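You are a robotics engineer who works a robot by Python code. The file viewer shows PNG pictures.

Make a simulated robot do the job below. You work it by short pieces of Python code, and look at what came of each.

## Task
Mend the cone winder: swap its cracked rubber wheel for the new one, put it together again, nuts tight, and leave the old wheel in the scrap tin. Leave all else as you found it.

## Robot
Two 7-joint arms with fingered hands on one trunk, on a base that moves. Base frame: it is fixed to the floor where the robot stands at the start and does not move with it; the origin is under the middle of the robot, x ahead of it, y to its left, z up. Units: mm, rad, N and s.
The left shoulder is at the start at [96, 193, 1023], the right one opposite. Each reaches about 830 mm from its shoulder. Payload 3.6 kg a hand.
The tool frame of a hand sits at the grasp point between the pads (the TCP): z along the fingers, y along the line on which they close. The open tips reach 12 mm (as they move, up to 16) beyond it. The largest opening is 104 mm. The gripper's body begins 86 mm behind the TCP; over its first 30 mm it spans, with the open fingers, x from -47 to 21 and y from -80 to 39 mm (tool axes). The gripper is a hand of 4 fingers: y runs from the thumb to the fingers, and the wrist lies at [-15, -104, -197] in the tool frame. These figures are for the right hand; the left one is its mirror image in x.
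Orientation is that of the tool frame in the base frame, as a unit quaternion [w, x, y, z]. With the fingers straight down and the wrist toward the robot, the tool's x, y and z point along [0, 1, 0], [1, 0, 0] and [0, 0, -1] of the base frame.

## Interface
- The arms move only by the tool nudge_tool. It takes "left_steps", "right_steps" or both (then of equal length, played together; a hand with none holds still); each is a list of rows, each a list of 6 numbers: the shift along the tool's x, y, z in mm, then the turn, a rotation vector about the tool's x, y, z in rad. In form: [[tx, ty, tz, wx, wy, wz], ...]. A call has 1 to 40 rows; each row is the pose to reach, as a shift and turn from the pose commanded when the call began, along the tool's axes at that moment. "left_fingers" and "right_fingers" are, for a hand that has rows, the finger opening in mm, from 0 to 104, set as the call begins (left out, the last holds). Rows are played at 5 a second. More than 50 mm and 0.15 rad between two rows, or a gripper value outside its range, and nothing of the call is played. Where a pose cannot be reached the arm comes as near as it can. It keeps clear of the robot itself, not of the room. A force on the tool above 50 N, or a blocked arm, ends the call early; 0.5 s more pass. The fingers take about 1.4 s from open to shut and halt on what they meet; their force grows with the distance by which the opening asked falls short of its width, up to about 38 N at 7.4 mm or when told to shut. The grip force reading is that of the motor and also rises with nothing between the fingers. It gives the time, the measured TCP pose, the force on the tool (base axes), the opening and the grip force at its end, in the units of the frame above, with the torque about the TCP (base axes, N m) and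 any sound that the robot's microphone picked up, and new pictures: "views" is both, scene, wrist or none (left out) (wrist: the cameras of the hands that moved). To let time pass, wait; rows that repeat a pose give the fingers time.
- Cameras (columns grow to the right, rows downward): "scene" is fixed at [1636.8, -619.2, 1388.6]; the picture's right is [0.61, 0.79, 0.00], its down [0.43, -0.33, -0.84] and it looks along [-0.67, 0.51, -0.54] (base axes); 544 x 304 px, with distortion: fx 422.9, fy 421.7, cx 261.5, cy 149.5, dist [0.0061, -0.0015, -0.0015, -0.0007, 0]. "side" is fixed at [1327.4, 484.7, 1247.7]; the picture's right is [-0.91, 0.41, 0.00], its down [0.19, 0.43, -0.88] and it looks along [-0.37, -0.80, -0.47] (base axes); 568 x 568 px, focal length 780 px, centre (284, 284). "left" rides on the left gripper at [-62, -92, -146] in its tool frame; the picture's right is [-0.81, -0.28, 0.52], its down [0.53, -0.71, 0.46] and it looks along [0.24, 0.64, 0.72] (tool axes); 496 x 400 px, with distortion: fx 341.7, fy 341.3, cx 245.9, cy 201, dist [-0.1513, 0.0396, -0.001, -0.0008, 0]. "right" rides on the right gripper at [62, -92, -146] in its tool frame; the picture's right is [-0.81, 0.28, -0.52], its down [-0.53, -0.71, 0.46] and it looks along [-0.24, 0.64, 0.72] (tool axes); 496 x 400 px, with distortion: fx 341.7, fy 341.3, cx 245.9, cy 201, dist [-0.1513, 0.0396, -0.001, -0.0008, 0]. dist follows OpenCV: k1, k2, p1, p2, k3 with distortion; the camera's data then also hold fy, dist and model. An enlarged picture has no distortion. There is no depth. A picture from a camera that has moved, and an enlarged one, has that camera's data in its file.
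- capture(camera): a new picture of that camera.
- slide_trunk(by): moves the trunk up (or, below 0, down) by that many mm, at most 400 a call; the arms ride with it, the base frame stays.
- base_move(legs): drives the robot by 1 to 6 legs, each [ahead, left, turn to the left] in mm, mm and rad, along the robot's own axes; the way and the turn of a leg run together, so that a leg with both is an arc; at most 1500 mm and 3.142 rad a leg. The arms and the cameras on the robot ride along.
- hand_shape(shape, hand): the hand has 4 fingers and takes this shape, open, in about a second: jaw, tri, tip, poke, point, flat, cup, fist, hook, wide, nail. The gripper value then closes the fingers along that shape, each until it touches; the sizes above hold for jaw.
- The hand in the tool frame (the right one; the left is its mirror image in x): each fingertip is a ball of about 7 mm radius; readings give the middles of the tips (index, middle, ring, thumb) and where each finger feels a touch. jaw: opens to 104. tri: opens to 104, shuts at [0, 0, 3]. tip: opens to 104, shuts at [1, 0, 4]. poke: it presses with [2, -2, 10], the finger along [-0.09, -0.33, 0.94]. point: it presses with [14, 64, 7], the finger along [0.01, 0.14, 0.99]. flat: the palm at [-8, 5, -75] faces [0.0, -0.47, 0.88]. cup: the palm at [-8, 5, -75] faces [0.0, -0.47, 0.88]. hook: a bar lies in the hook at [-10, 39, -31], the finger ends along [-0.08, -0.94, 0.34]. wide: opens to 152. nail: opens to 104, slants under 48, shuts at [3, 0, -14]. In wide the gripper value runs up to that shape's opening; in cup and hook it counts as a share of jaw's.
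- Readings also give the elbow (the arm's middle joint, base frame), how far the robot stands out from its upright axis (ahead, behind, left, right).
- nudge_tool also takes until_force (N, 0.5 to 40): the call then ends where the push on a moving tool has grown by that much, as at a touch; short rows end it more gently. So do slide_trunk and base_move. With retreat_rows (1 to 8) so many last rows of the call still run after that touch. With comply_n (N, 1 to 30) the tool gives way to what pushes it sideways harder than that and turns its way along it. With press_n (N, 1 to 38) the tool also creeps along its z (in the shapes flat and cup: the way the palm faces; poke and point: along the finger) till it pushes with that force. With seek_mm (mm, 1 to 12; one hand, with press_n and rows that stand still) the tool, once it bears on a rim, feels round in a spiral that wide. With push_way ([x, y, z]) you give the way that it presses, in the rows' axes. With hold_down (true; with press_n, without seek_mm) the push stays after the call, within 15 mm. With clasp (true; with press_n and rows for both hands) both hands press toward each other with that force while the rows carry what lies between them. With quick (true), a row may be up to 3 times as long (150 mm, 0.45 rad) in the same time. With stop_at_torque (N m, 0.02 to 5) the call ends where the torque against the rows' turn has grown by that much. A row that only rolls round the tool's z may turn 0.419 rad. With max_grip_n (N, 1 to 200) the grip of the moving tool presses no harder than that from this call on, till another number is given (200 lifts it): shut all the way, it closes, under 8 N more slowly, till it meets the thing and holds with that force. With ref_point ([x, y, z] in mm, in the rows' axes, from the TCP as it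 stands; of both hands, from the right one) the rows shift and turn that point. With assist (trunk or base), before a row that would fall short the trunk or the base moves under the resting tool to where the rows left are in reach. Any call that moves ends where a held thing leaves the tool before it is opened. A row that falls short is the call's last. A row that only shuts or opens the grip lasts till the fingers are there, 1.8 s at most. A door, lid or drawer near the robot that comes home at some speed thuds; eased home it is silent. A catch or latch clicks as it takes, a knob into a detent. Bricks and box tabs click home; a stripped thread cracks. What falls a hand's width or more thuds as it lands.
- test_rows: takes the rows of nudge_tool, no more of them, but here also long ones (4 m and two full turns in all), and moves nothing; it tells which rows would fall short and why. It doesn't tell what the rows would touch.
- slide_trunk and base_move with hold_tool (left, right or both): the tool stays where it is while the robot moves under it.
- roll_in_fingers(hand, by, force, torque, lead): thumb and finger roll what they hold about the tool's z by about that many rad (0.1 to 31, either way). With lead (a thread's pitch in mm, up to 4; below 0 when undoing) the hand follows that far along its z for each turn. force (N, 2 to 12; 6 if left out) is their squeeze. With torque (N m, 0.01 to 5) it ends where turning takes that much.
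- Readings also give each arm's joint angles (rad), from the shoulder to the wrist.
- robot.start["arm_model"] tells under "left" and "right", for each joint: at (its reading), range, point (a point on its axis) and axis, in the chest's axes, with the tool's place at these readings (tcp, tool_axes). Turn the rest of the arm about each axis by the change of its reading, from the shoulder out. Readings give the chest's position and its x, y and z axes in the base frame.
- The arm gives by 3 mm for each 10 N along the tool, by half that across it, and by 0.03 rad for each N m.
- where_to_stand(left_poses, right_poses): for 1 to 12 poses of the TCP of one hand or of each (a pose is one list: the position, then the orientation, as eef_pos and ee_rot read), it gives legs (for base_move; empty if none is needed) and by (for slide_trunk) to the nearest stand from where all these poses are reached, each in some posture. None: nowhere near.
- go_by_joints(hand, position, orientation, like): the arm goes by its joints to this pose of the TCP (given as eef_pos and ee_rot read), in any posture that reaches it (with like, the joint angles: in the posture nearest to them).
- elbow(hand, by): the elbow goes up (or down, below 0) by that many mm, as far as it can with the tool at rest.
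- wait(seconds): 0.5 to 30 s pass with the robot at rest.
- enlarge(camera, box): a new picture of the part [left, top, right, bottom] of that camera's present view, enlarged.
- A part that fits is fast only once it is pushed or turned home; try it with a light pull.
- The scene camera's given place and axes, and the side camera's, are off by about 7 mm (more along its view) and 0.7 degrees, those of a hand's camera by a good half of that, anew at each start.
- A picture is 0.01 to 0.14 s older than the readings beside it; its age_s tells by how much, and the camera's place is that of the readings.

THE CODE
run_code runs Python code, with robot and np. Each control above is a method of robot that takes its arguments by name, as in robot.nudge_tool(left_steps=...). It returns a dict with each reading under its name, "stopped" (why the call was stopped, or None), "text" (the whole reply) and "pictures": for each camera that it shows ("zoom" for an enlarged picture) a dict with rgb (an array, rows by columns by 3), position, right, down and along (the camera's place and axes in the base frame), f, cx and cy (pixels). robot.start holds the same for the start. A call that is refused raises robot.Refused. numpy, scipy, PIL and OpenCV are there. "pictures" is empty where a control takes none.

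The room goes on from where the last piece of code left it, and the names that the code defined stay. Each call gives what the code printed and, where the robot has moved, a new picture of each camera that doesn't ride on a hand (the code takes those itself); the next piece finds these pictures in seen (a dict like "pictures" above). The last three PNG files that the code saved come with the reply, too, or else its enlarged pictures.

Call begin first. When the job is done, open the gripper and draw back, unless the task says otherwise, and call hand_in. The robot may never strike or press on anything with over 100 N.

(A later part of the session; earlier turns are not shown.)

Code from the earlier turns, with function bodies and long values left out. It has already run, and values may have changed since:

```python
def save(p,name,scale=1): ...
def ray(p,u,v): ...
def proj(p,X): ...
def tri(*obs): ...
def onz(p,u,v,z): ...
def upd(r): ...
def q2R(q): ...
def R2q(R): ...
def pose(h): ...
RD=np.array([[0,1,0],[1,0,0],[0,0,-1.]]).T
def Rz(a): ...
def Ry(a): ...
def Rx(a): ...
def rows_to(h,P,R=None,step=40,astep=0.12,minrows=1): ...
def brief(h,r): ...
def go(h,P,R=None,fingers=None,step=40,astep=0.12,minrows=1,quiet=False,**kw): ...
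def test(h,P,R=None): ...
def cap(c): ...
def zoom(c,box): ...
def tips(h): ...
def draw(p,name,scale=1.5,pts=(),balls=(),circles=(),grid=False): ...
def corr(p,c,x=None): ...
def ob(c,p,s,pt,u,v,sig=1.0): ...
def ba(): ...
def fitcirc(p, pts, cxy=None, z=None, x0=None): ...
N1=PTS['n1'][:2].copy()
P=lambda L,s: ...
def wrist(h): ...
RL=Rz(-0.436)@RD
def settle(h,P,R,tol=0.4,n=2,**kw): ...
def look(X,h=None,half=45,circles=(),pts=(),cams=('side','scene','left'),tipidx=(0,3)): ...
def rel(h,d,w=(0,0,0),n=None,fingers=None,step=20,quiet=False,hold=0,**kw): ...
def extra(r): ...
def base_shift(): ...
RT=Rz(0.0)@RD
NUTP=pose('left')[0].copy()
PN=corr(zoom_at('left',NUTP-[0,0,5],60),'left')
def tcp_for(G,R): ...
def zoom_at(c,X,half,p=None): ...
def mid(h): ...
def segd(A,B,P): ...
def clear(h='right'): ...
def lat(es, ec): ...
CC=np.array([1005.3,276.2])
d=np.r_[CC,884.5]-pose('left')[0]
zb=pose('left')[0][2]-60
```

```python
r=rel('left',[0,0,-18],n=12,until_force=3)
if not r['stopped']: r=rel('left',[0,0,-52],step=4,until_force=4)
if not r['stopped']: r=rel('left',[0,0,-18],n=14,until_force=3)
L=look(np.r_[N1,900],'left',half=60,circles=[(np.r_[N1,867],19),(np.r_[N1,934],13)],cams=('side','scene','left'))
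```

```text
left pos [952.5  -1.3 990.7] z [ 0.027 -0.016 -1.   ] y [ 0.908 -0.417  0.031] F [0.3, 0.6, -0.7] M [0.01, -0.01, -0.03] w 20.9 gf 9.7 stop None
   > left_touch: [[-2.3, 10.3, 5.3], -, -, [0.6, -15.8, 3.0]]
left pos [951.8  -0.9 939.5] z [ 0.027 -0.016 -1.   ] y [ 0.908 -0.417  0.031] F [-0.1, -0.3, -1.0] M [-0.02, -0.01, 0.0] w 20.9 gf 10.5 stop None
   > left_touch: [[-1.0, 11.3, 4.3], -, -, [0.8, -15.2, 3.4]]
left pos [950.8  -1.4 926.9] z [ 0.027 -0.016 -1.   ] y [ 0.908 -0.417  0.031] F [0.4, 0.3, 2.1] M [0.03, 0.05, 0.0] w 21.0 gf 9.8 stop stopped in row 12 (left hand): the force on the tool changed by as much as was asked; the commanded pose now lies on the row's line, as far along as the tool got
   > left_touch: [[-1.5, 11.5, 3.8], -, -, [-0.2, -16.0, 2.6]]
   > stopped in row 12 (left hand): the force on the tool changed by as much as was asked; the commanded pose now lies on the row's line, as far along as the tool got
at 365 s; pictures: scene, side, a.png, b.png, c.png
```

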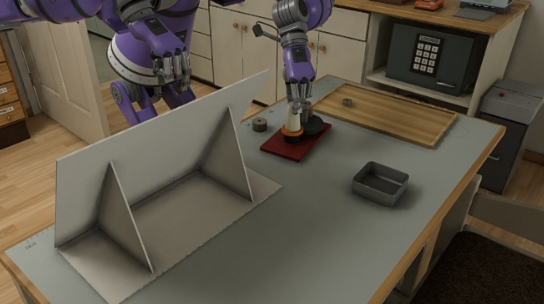

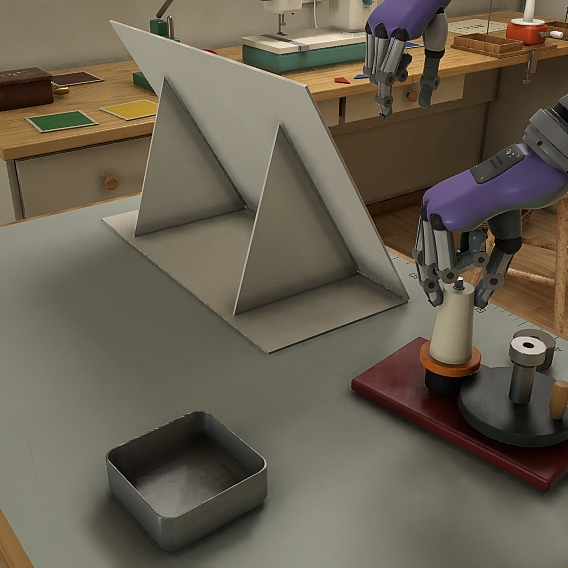

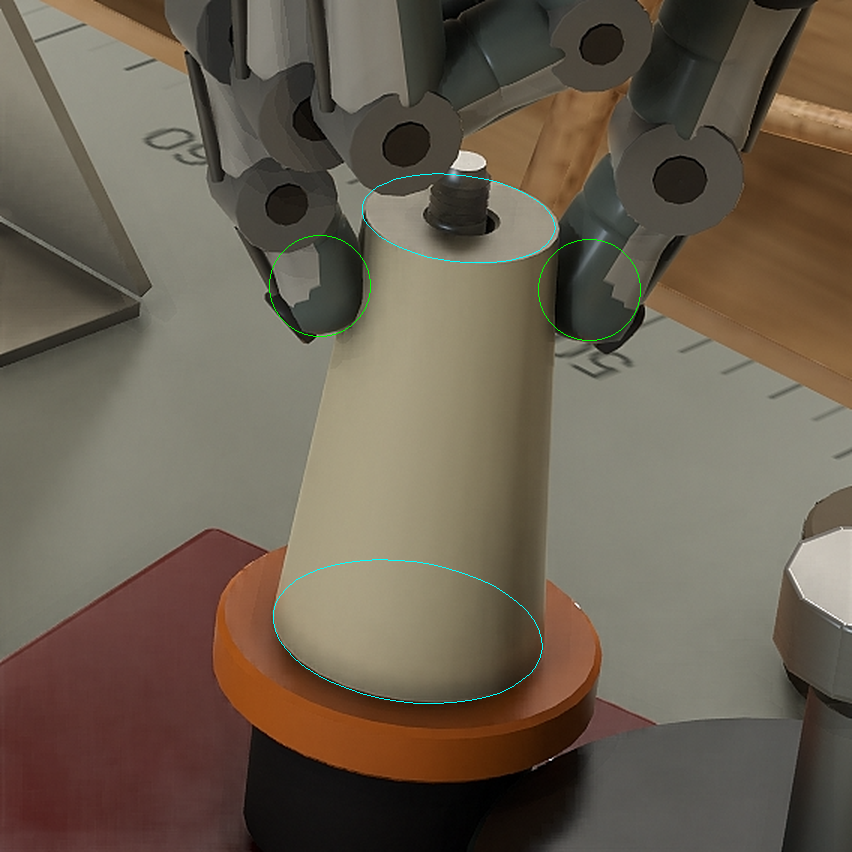

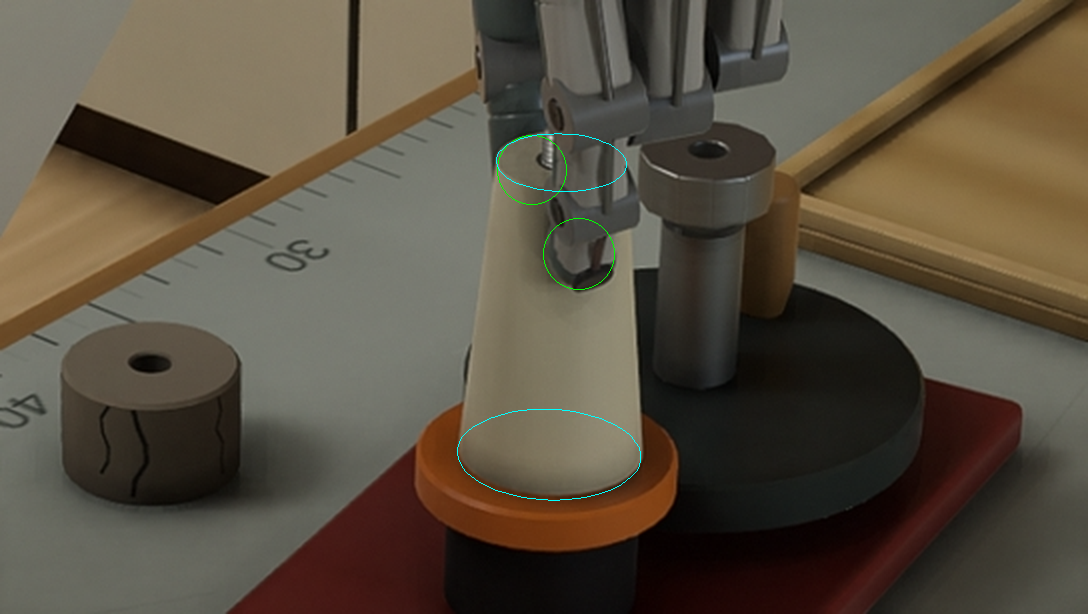

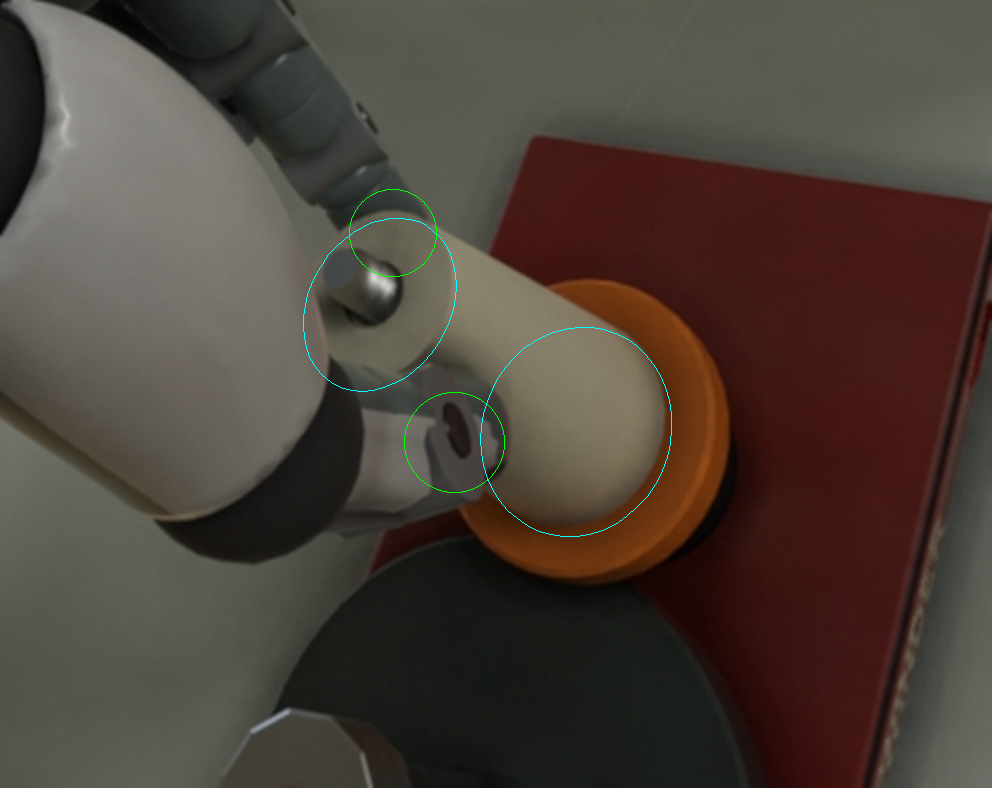

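```python
r=rel('left',[0,0,0],fingers=48,hold=2)
r=rel('left',[0,0,55],step=10,until_force=4)
r=go('left',[915,160,985],Rz(-0.2)@RD,fingers=44)
r=go('left',np.r_[NUTP[:2],890],RT,step=25)
r=rel('left',np.r_[NUTP[:2],858]-pose('left')[0],step=10,until_force=3)
d=np.r_[NUTP[:2],840.5]-pose('left')[0]; d[:2]*=0.5
r=rel('left',d,step=5,until_force=3); print(mid('left'))
box=None
PN2=corr(zoom('left',[int(v) for v in (0,0,496,400)]),'left')
L=look(NUTP-[0,0,5],'left',half=30,circles=[(np.r_[NUTP[:2],841],14.5)],cams=('scene','left'))
draw(PN,'c.png',2,circles=[(np.r_[NUTP[:2],841],14.5)]);
```

```text
left pos [950.8  -1.3 926.6] z [ 0.027 -0.016 -1.   ] y [ 0.908 -0.417  0.031] F [0.4, 0.1, -0.2] M [0.0, -0.03, 0.0] w 47.4 gf 0.0 stop None
   > left_mean force: [0.15, 0.2, 0.46]
   > right_mean force: [0.07, 0.02, -0.11]
left pos [951.7  -1.7 981.7] z [ 0.027 -0.016 -1.   ] y [ 0.908 -0.417  0.031] F [1.0, -0.3, -0.6] M [0.06, -0.01, 0.01] w 47.4 gf 0.1 stop None
left pos [916.6 159.8 987.6] z [ 0.004  0.001 -1.   ] y [ 0.979 -0.204  0.004] F [-0.2, -0.3, -0.3] M [-0.01, 0.02, -0.01] w 44.4 gf 0.1 stop None
left pos [884.7 272.7 889.8] z [-0.007  0.001 -1.   ] y [ 1.     0.001 -0.007] F [0.9, -0.2, -0.6] M [-0.02, 0.0, -0.01] w 44.4 gf 0.1 stop None
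left pos [884.3 267.1 858.9] z [-0.008  0.003 -1.   ] y [ 1.     0.001 -0.008] F [0.5, -0.8, 0.2] M [0.0, -0.02, -0.01] w 44.4 gf 0.0 stop None
left pos [885.1 267.9 838.4] z [-0.008  0.003 -1.   ] y [ 1.     0.    -0.008] F [0.6, -0.3, 0.1] M [-0.02, 0.04, -0.02] w 44.4 gf 0.1 stop None
[884.874 268.359 835.303]
at 376 s; pictures: scene, side, a.png, b.png, c.png
```

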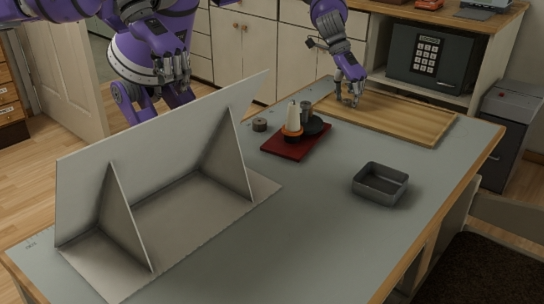

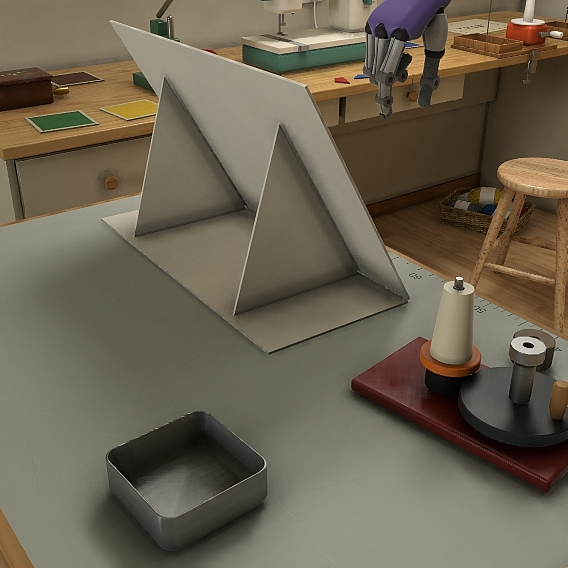

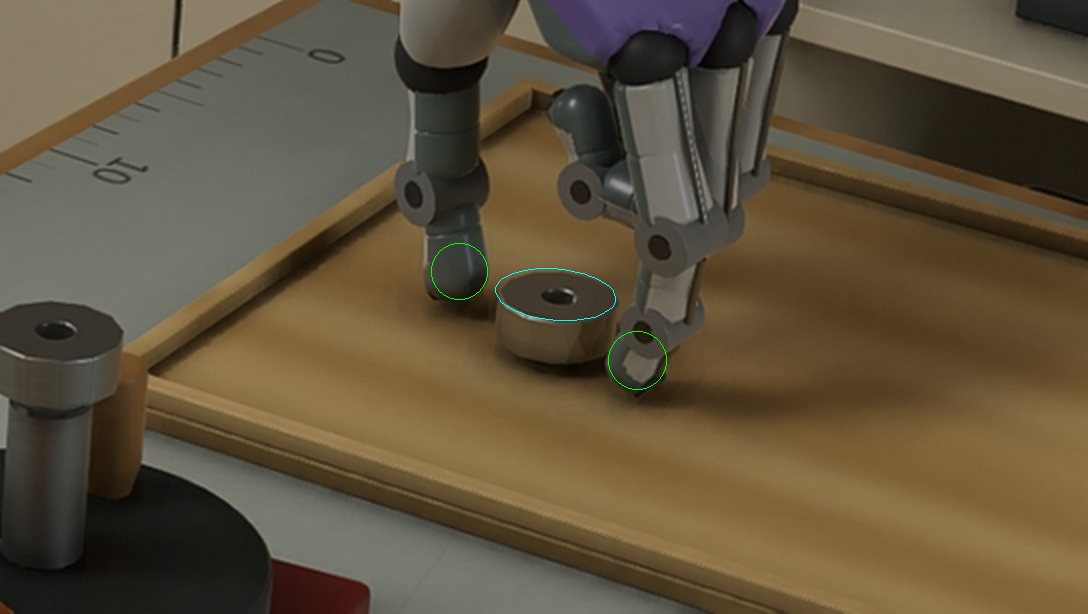

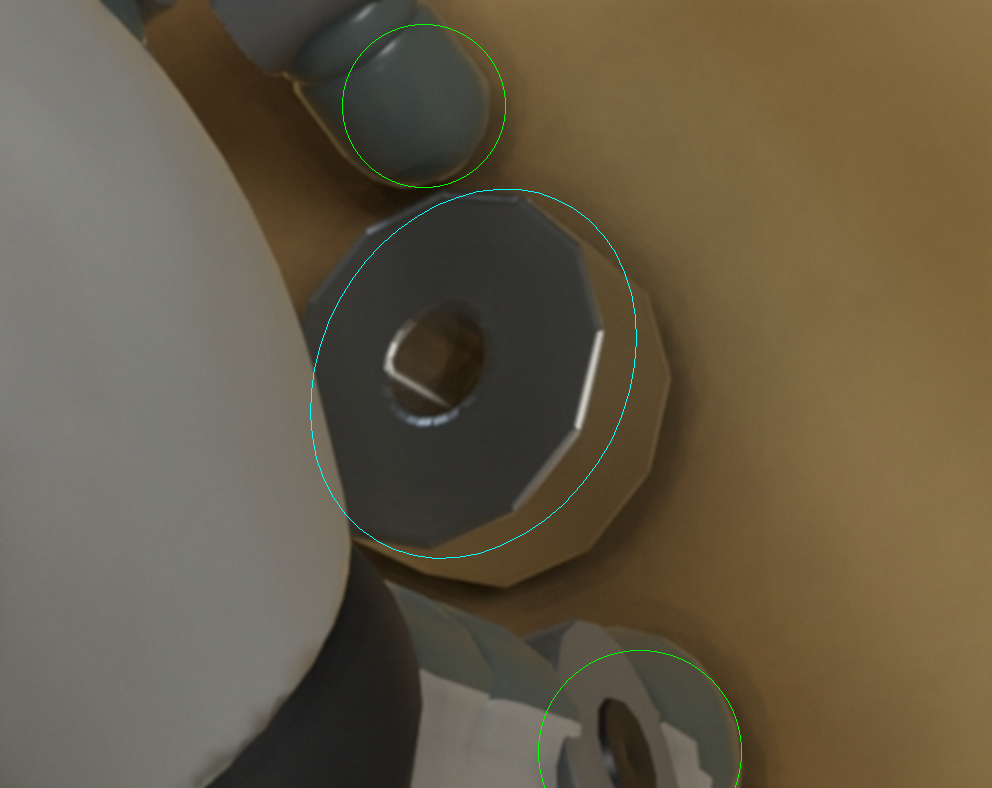

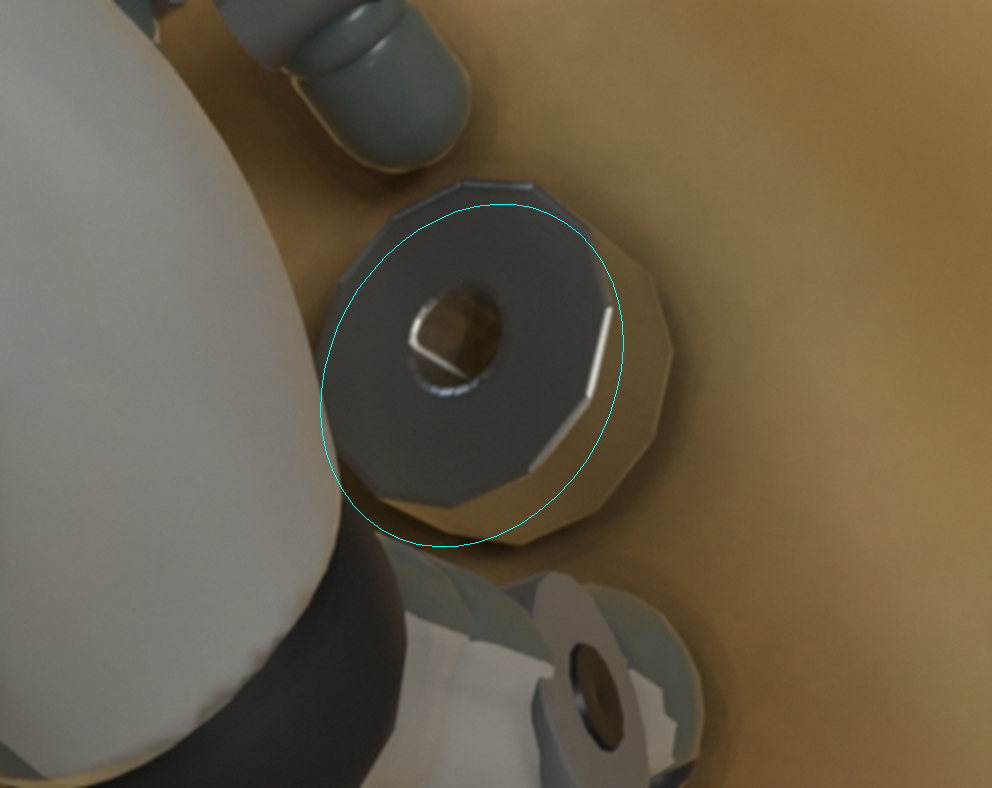

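```python
def camray(p,u,v): 
    x=(u-p['cx'])/p['f']; y=(v-p['cy'])/p['f']; return np.array([x,y,1.])
pl_,Rl_=pose('left'); pz=L['left']
Mt=Rl_.T@np.c_[pz['right'],pz['down'],pz['along']]; ot=Rl_.T@(pz['position']-pl_)
def intool(p,u,v,z):
    d=Mt@camray(p,u,v); return (ot+d*(z-ot[2])/d[2]).round(1)
for z in (-1,-2,-3): print(z,intool(PN,455/2,338/2,z),intool(pz,435/2,362/2,z))
def span(p,a,b,z): return np.linalg.norm(intool(p,a[0]/2,a[1]/2,z)-intool(p,b[0]/2,b[1]/2,z))
print(span(PN,(533,184),(451,507),-1),span(pz,(524,199),(430,547),-1))
```

```text
-1 [ 1.7  1.5 -1. ] [ 4.7  3.7 -1. ]
-2 [ 1.3  0.9 -2. ] [ 4.2  3.1 -2. ]
-3 [ 0.9  0.3 -3. ] [ 3.8  2.4 -3. ]
27.725259241348855 27.74058398808504
at 376 s; pictures: none, as the robot has not moved
```

```python
r=rel('left',[1.4,2.6,0.7],w=[-0.003,-0.008,0])
L=look(NUTP-[0,0,5],'left',half=30,circles=[(np.r_[NUTP[:2],841],14.5)],cams=('scene','left'))
```

```text
left pos [888.  270.6 838.6] z [-0.001 -0.001 -1.   ] y [ 1.     0.003 -0.001] F [0.7, -0.3, 0.3] M [0.0, 0.0, 0.01] w 44.4 gf 0.1 stop None
at 376 s; pictures: scene, side, a.png, b.png
```

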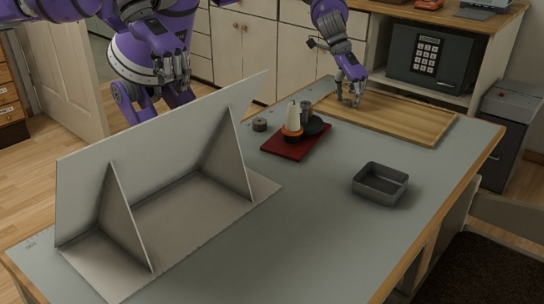

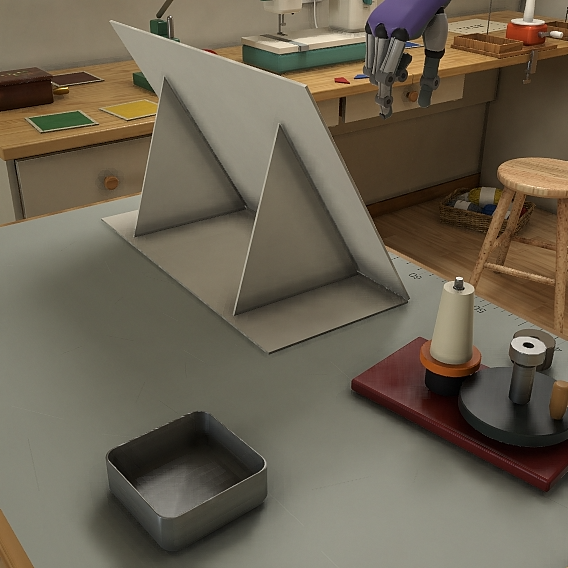

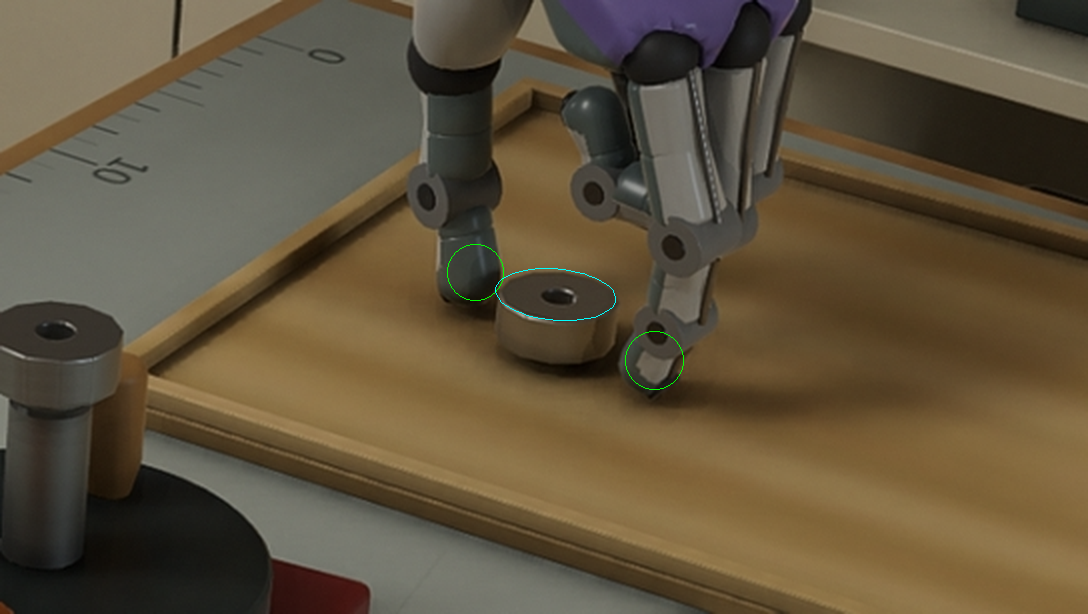

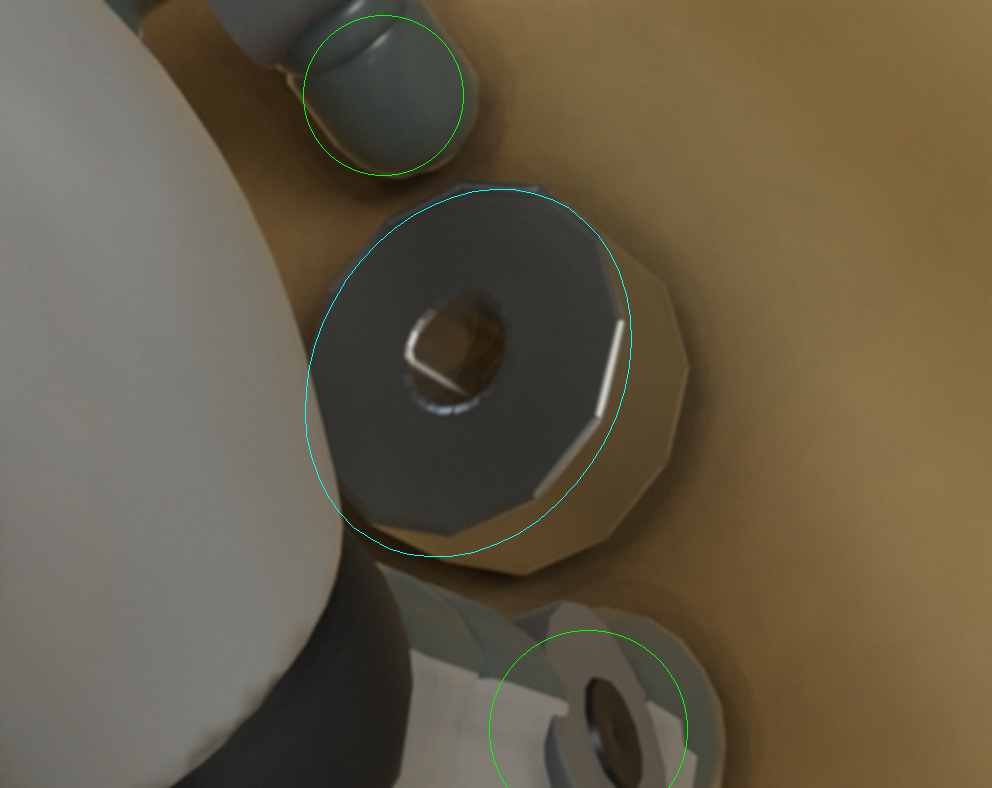

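```python
r=rel('left',[0,0,0],fingers=0,max_grip_n=8,hold=3)
r=rel('left',[0,0,15],step=5)
r=rel('left',[0,0,125],step=18)
r=go('left',[949.7,0.2,980],RL,step=20,astep=0.05)
r=rel('left',[0,0,-15],step=4,until_force=3)
zt=pose('left')[0][2]+2
L=look(np.r_[N1,zt-12],'left',half=35,circles=[(np.r_[N1,zt],14.5),(np.r_[N1,zt],4.3),(np.r_[N1,zt-11.5],14.5)])
```

```text
left pos [888.1 270.4 838.6] z [-0.001 -0.001 -1.   ] y [ 1.    -0.    -0.001] F [-0.6, -0.4, -0.2] M [-0.03, 0.01, 0.02] w 24.8 gf 7.9 stop None
   > left_mean force: [0.2, -0.09, 0.05]
   > left_touch: [[0.4, 13.7, 4.3], -, -, [-1.2, -14.6, 3.2]]
   > right_mean force: [0.0, 0.04, 0.11]
left pos [887.2 271.7 853.4] z [-0.001 -0.001 -1.   ] y [ 1.     0.003 -0.001] F [0.1, -0.5, -0.5] M [0.02, -0.01, -0.02] w 24.8 gf 8.1 stop None
   > left_touch: [[-0.3, 14.0, 4.3], -, -, [-1.2, -15.0, 3.3]]
left pos [884.8 272.1 978.7] z [-0.001 -0.001 -1.   ] y [ 1.     0.003 -0.001] F [0.6, 0.1, -0.9] M [-0.02, -0.02, 0.01] w 22.9 gf 8.2 stop None
   > left_touch: [[0.7, 13.9, 3.9], -, -, [-0.6, -15.2, 2.3]]
left pos [953.1  -0.4 979.9] z [ 0.004 -0.002 -1.   ] y [ 0.908 -0.419  0.004] F [-0.6, -0.5, 0.1] M [0.01, 0.03, -0.01] w 22.9 gf 7.6 stop None
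left pos [951.   -2.2 965.1] z [ 0.006 -0.001 -1.   ] y [ 0.906 -0.423  0.006] F [0.1, 0.2, -0.9] M [-0.01, 0.03, 0.04] w 22.9 gf 7.9 stop None
   > left_touch: [[-0.4, 14.3, 3.5], -, -, [-1.0, -15.2, 3.1]]
at 386 s; pictures: scene, side, a.png, b.png, c.png
```

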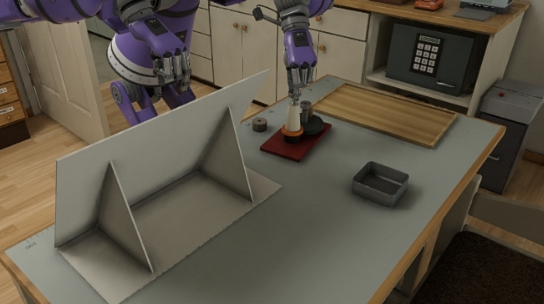

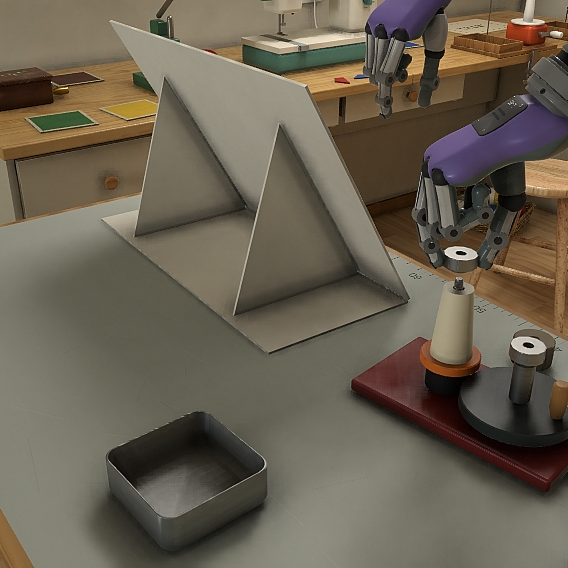

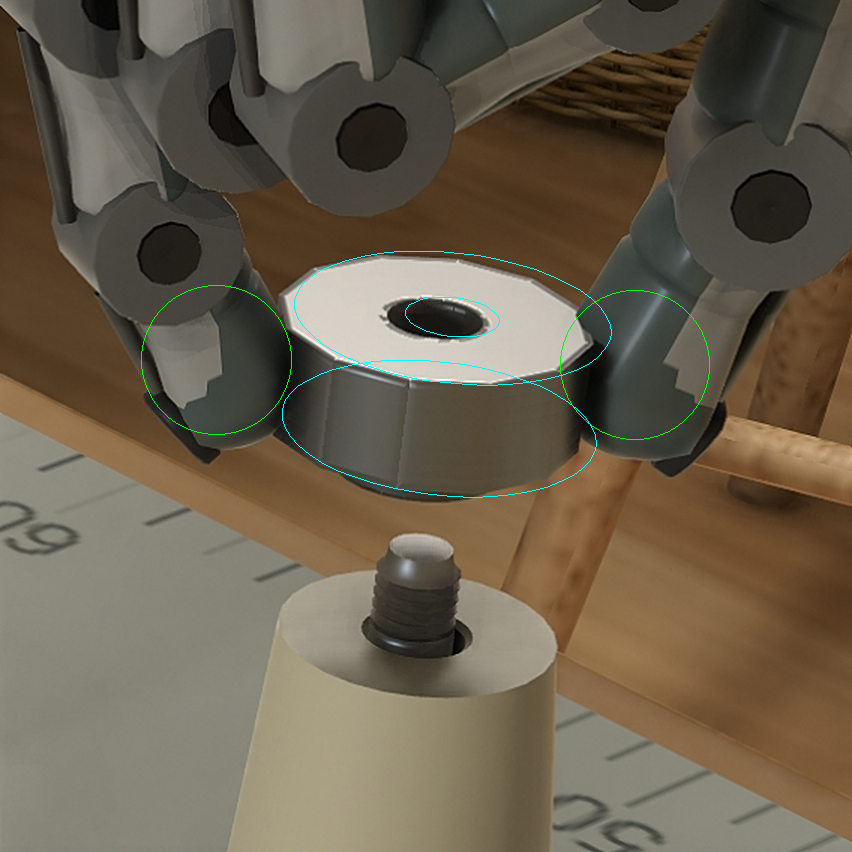

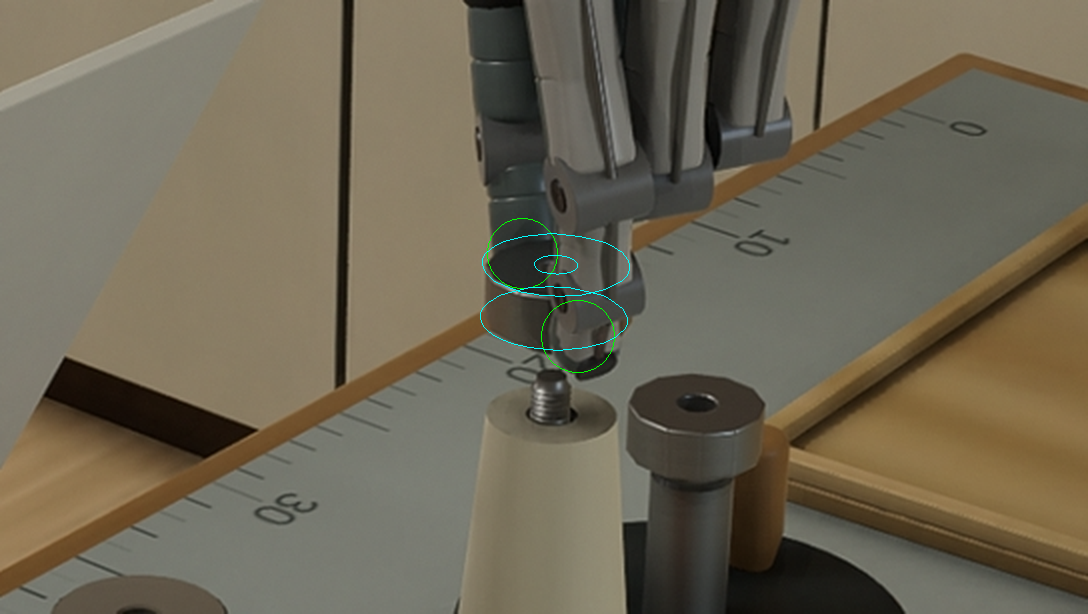

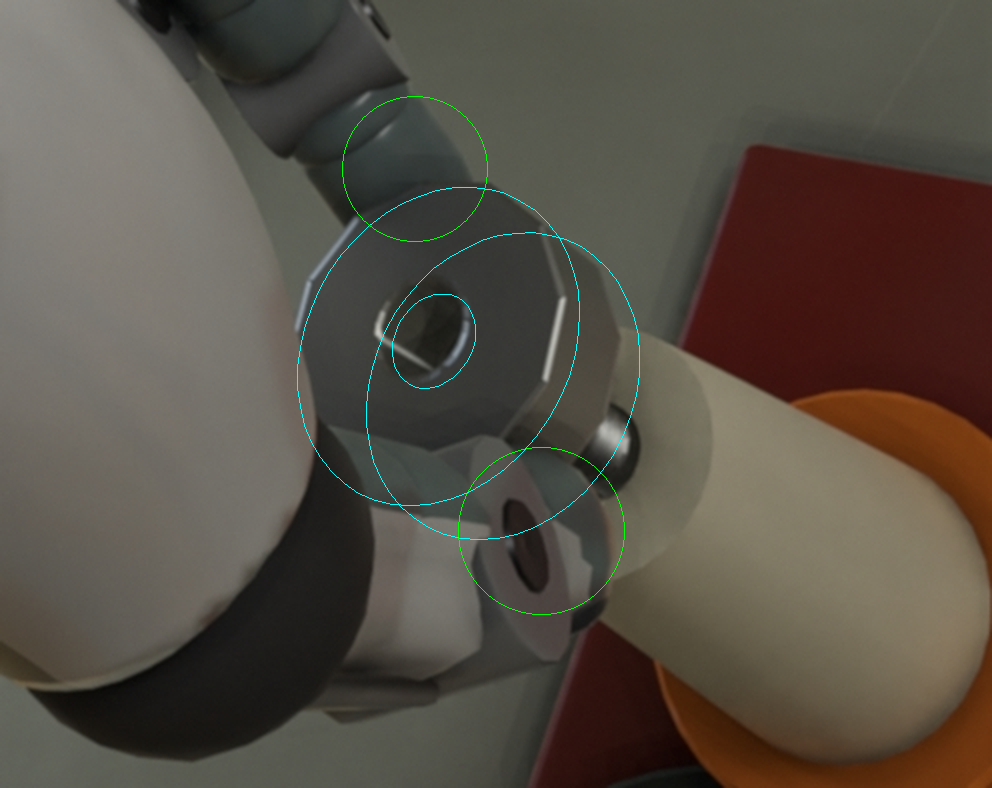

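```python
r=rel('left',[-1.3,0.3,-5.5],n=3,until_force=3)
zt=zt-5.5
L=look(np.r_[N1,zt-12],'left',half=35,circles=[(np.r_[N1,zt],14.5),(np.r_[N1,zt],4.3),(np.r_[N1,zt-11.5],14.5)],cams=('side','scene'))
```

```text
left pos [951.5  -1.3 959.5] z [ 0.004 -0.002 -1.   ] y [ 0.906 -0.423  0.004] F [0.2, 0.2, -0.8] M [0.03, 0.0, 0.02] w 22.9 gf 8.3 stop None
   > left_touch: [[0.0, 13.5, 4.4], -, -, [0.0, -15.2, 2.9]]
at 387 s; pictures: scene, side, a.png, b.png
```

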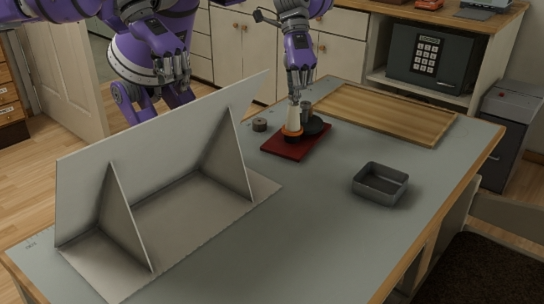

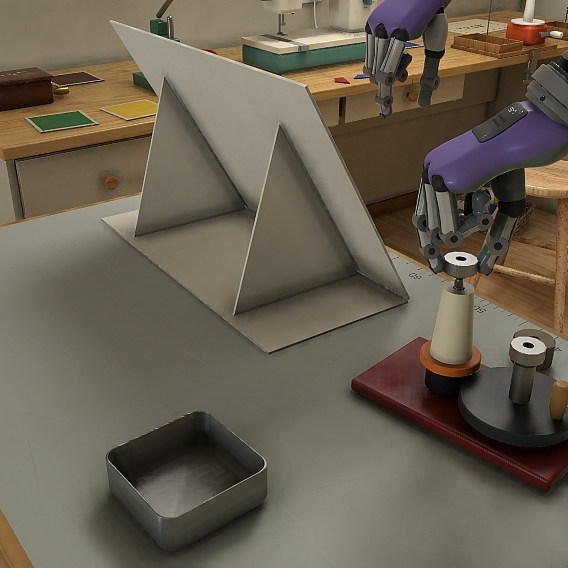

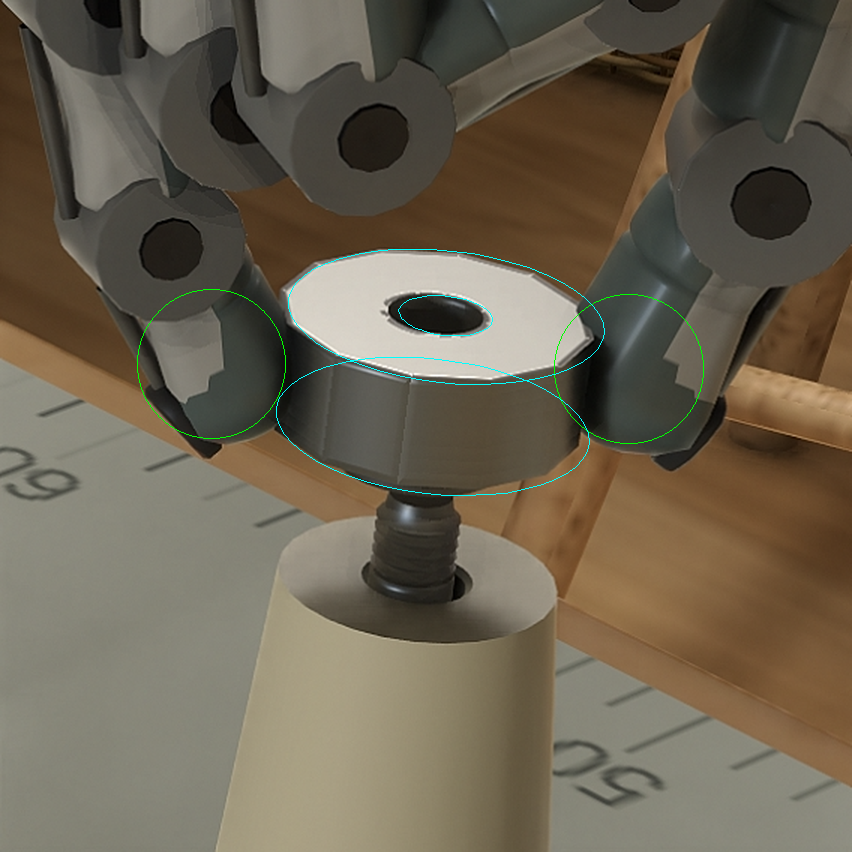

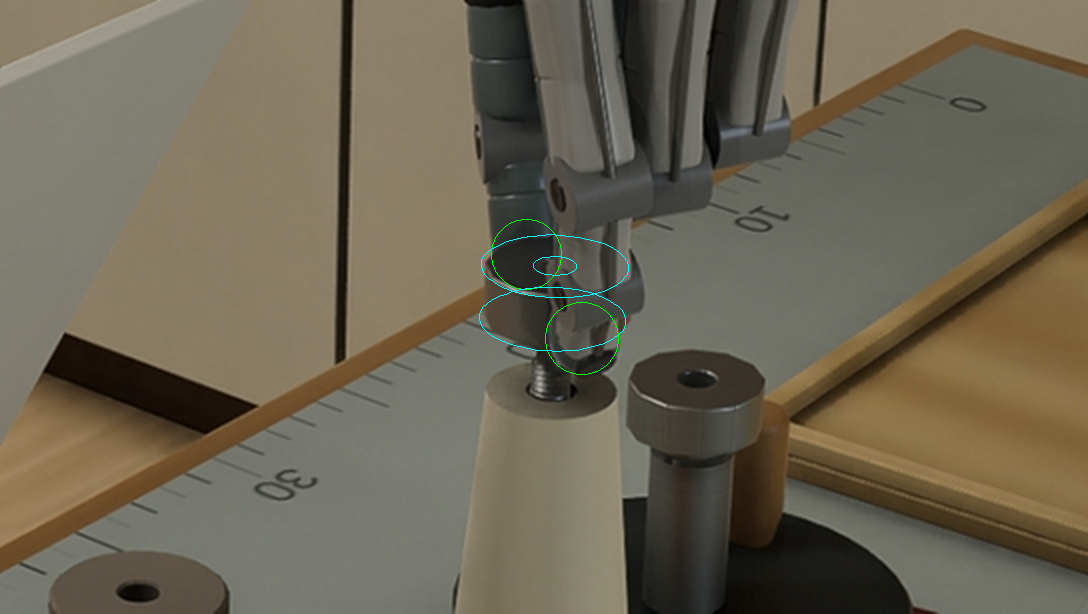

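```python
r=rel('left',[-0.85,-0.3,-1],n=1)
r=rel('left',[0,0,-10],n=12,until_force=2.5)
L=look(np.r_[N1,945],'left',half=35,circles=[(np.r_[N1,954],14.5),(np.r_[N1,954],4.3),(np.r_[N1,954-11.5],14.5)],cams=('side','scene'))
```

```text
left pos [950.8  -1.7 959.4] z [ 0.004 -0.002 -1.   ] y [ 0.906 -0.423  0.004] F [-0.2, 0.2, -0.7] M [-0.01, 0.01, 0.03] w 22.9 gf 8.3 stop None
   > left_touch: [[-0.2, 13.9, 3.7], -, -, [-0.7, -15.3, 2.9]]
left pos [949.6  -1.4 952.9] z [ 0.004 -0.002 -1.   ] y [ 0.907 -0.421  0.004] F [1.1, 0.8, -1.4] M [0.03, -0.02, -0.03] w 23.0 gf 7.5 stop stopped in row 10 (left hand): the force on the tool changed by as much as was asked; the commanded pose now lies on the row's line, as far along as the tool got
   > left_touch: [[1.0, 13.2, 4.1], -, -, [-0.1, -14.3, 3.1]]
   > stopped in row 10 (left hand): the force on the tool changed by as much as was asked; the commanded pose now lies on the row's line, as far along as the tool got
at 390 s; pictures: scene, side, a.png, b.png
```

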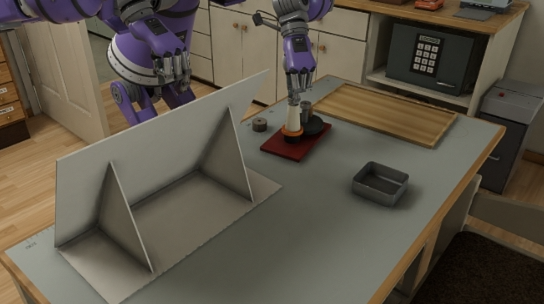

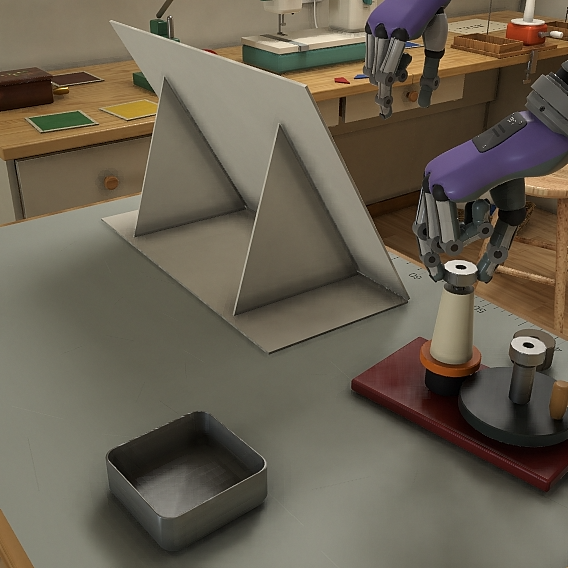

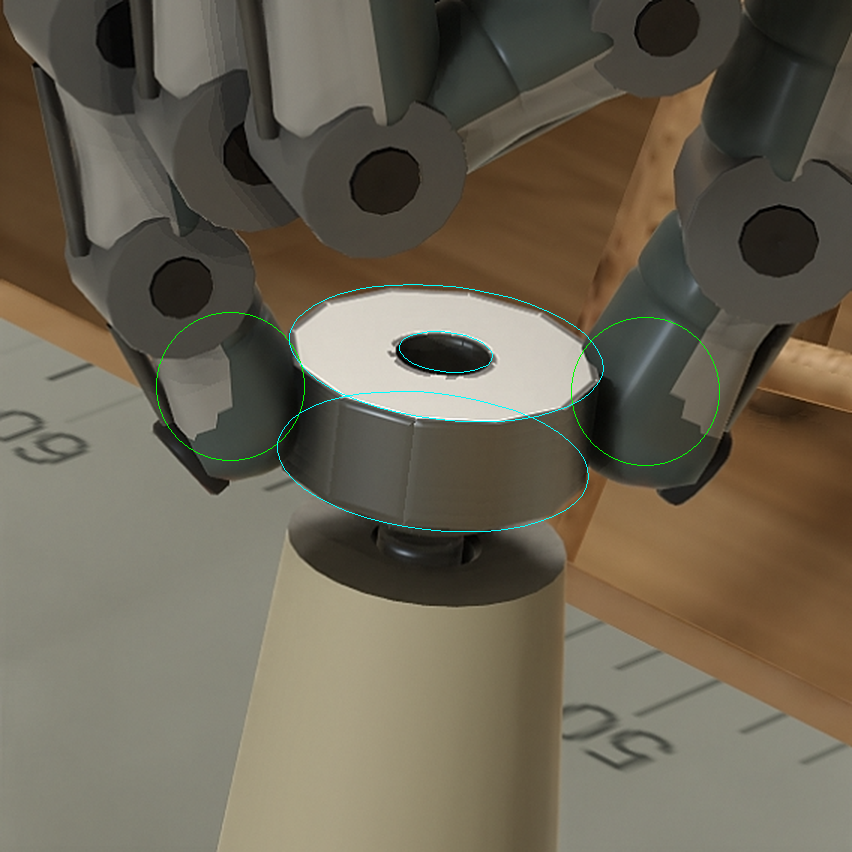

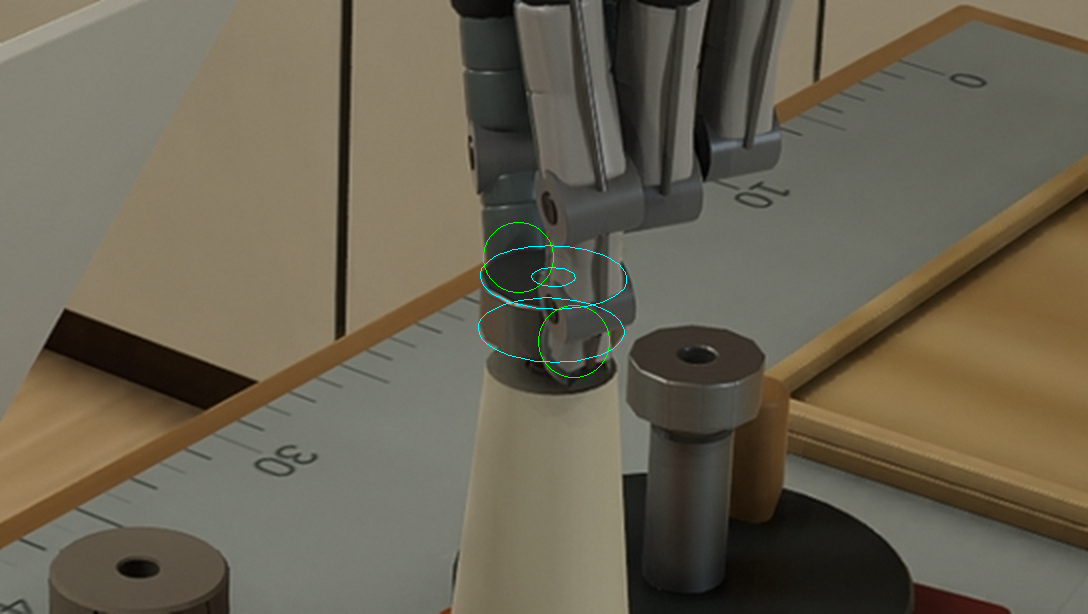

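```python
r=rel('left',[0,0,-0.7],hold=2)
r=upd(robot.roll_in_fingers(hand='left',by=6.28,force=8,lead=1.25,torque=0.12)); brief('left',r); extra(r); print(r['clock'])
L=look(np.r_[N1,945],'left',half=35,circles=[(np.r_[N1,954],14.5),(np.r_[N1,954],4.3),(np.r_[N1,950.2],14.5)],cams=('side','scene','left'))
```

```text
left pos [949.5  -1.6 952.6] z [ 0.004 -0.002 -1.   ] y [ 0.906 -0.423  0.004] F [1.2, 3.7, -0.3] M [0.04, 0.02, -0.02] w 23.1 gf 8.3 stop None
   > left_mean force: [1.06, 2.23, -0.59]
   > left_touch: [[1.1, 13.4, 4.3], -, -, [-0.2, -14.4, 2.6]]
   > right_mean force: [0.36, -0.07, -0.51]
left pos [949.5  -0.1 951.1] z [ 0.007 -0.003 -1.   ] y [ 0.907 -0.421  0.007] F [0.3, 0.2, -0.4] M [0.01, 0.04, -0.05] w 32.2 gf 0.0 stop None
   > fingers rolled: 6.283
   > strokes: 11
413.4
at 413 s; pictures: scene, side, a.png, b.png, c.png
```

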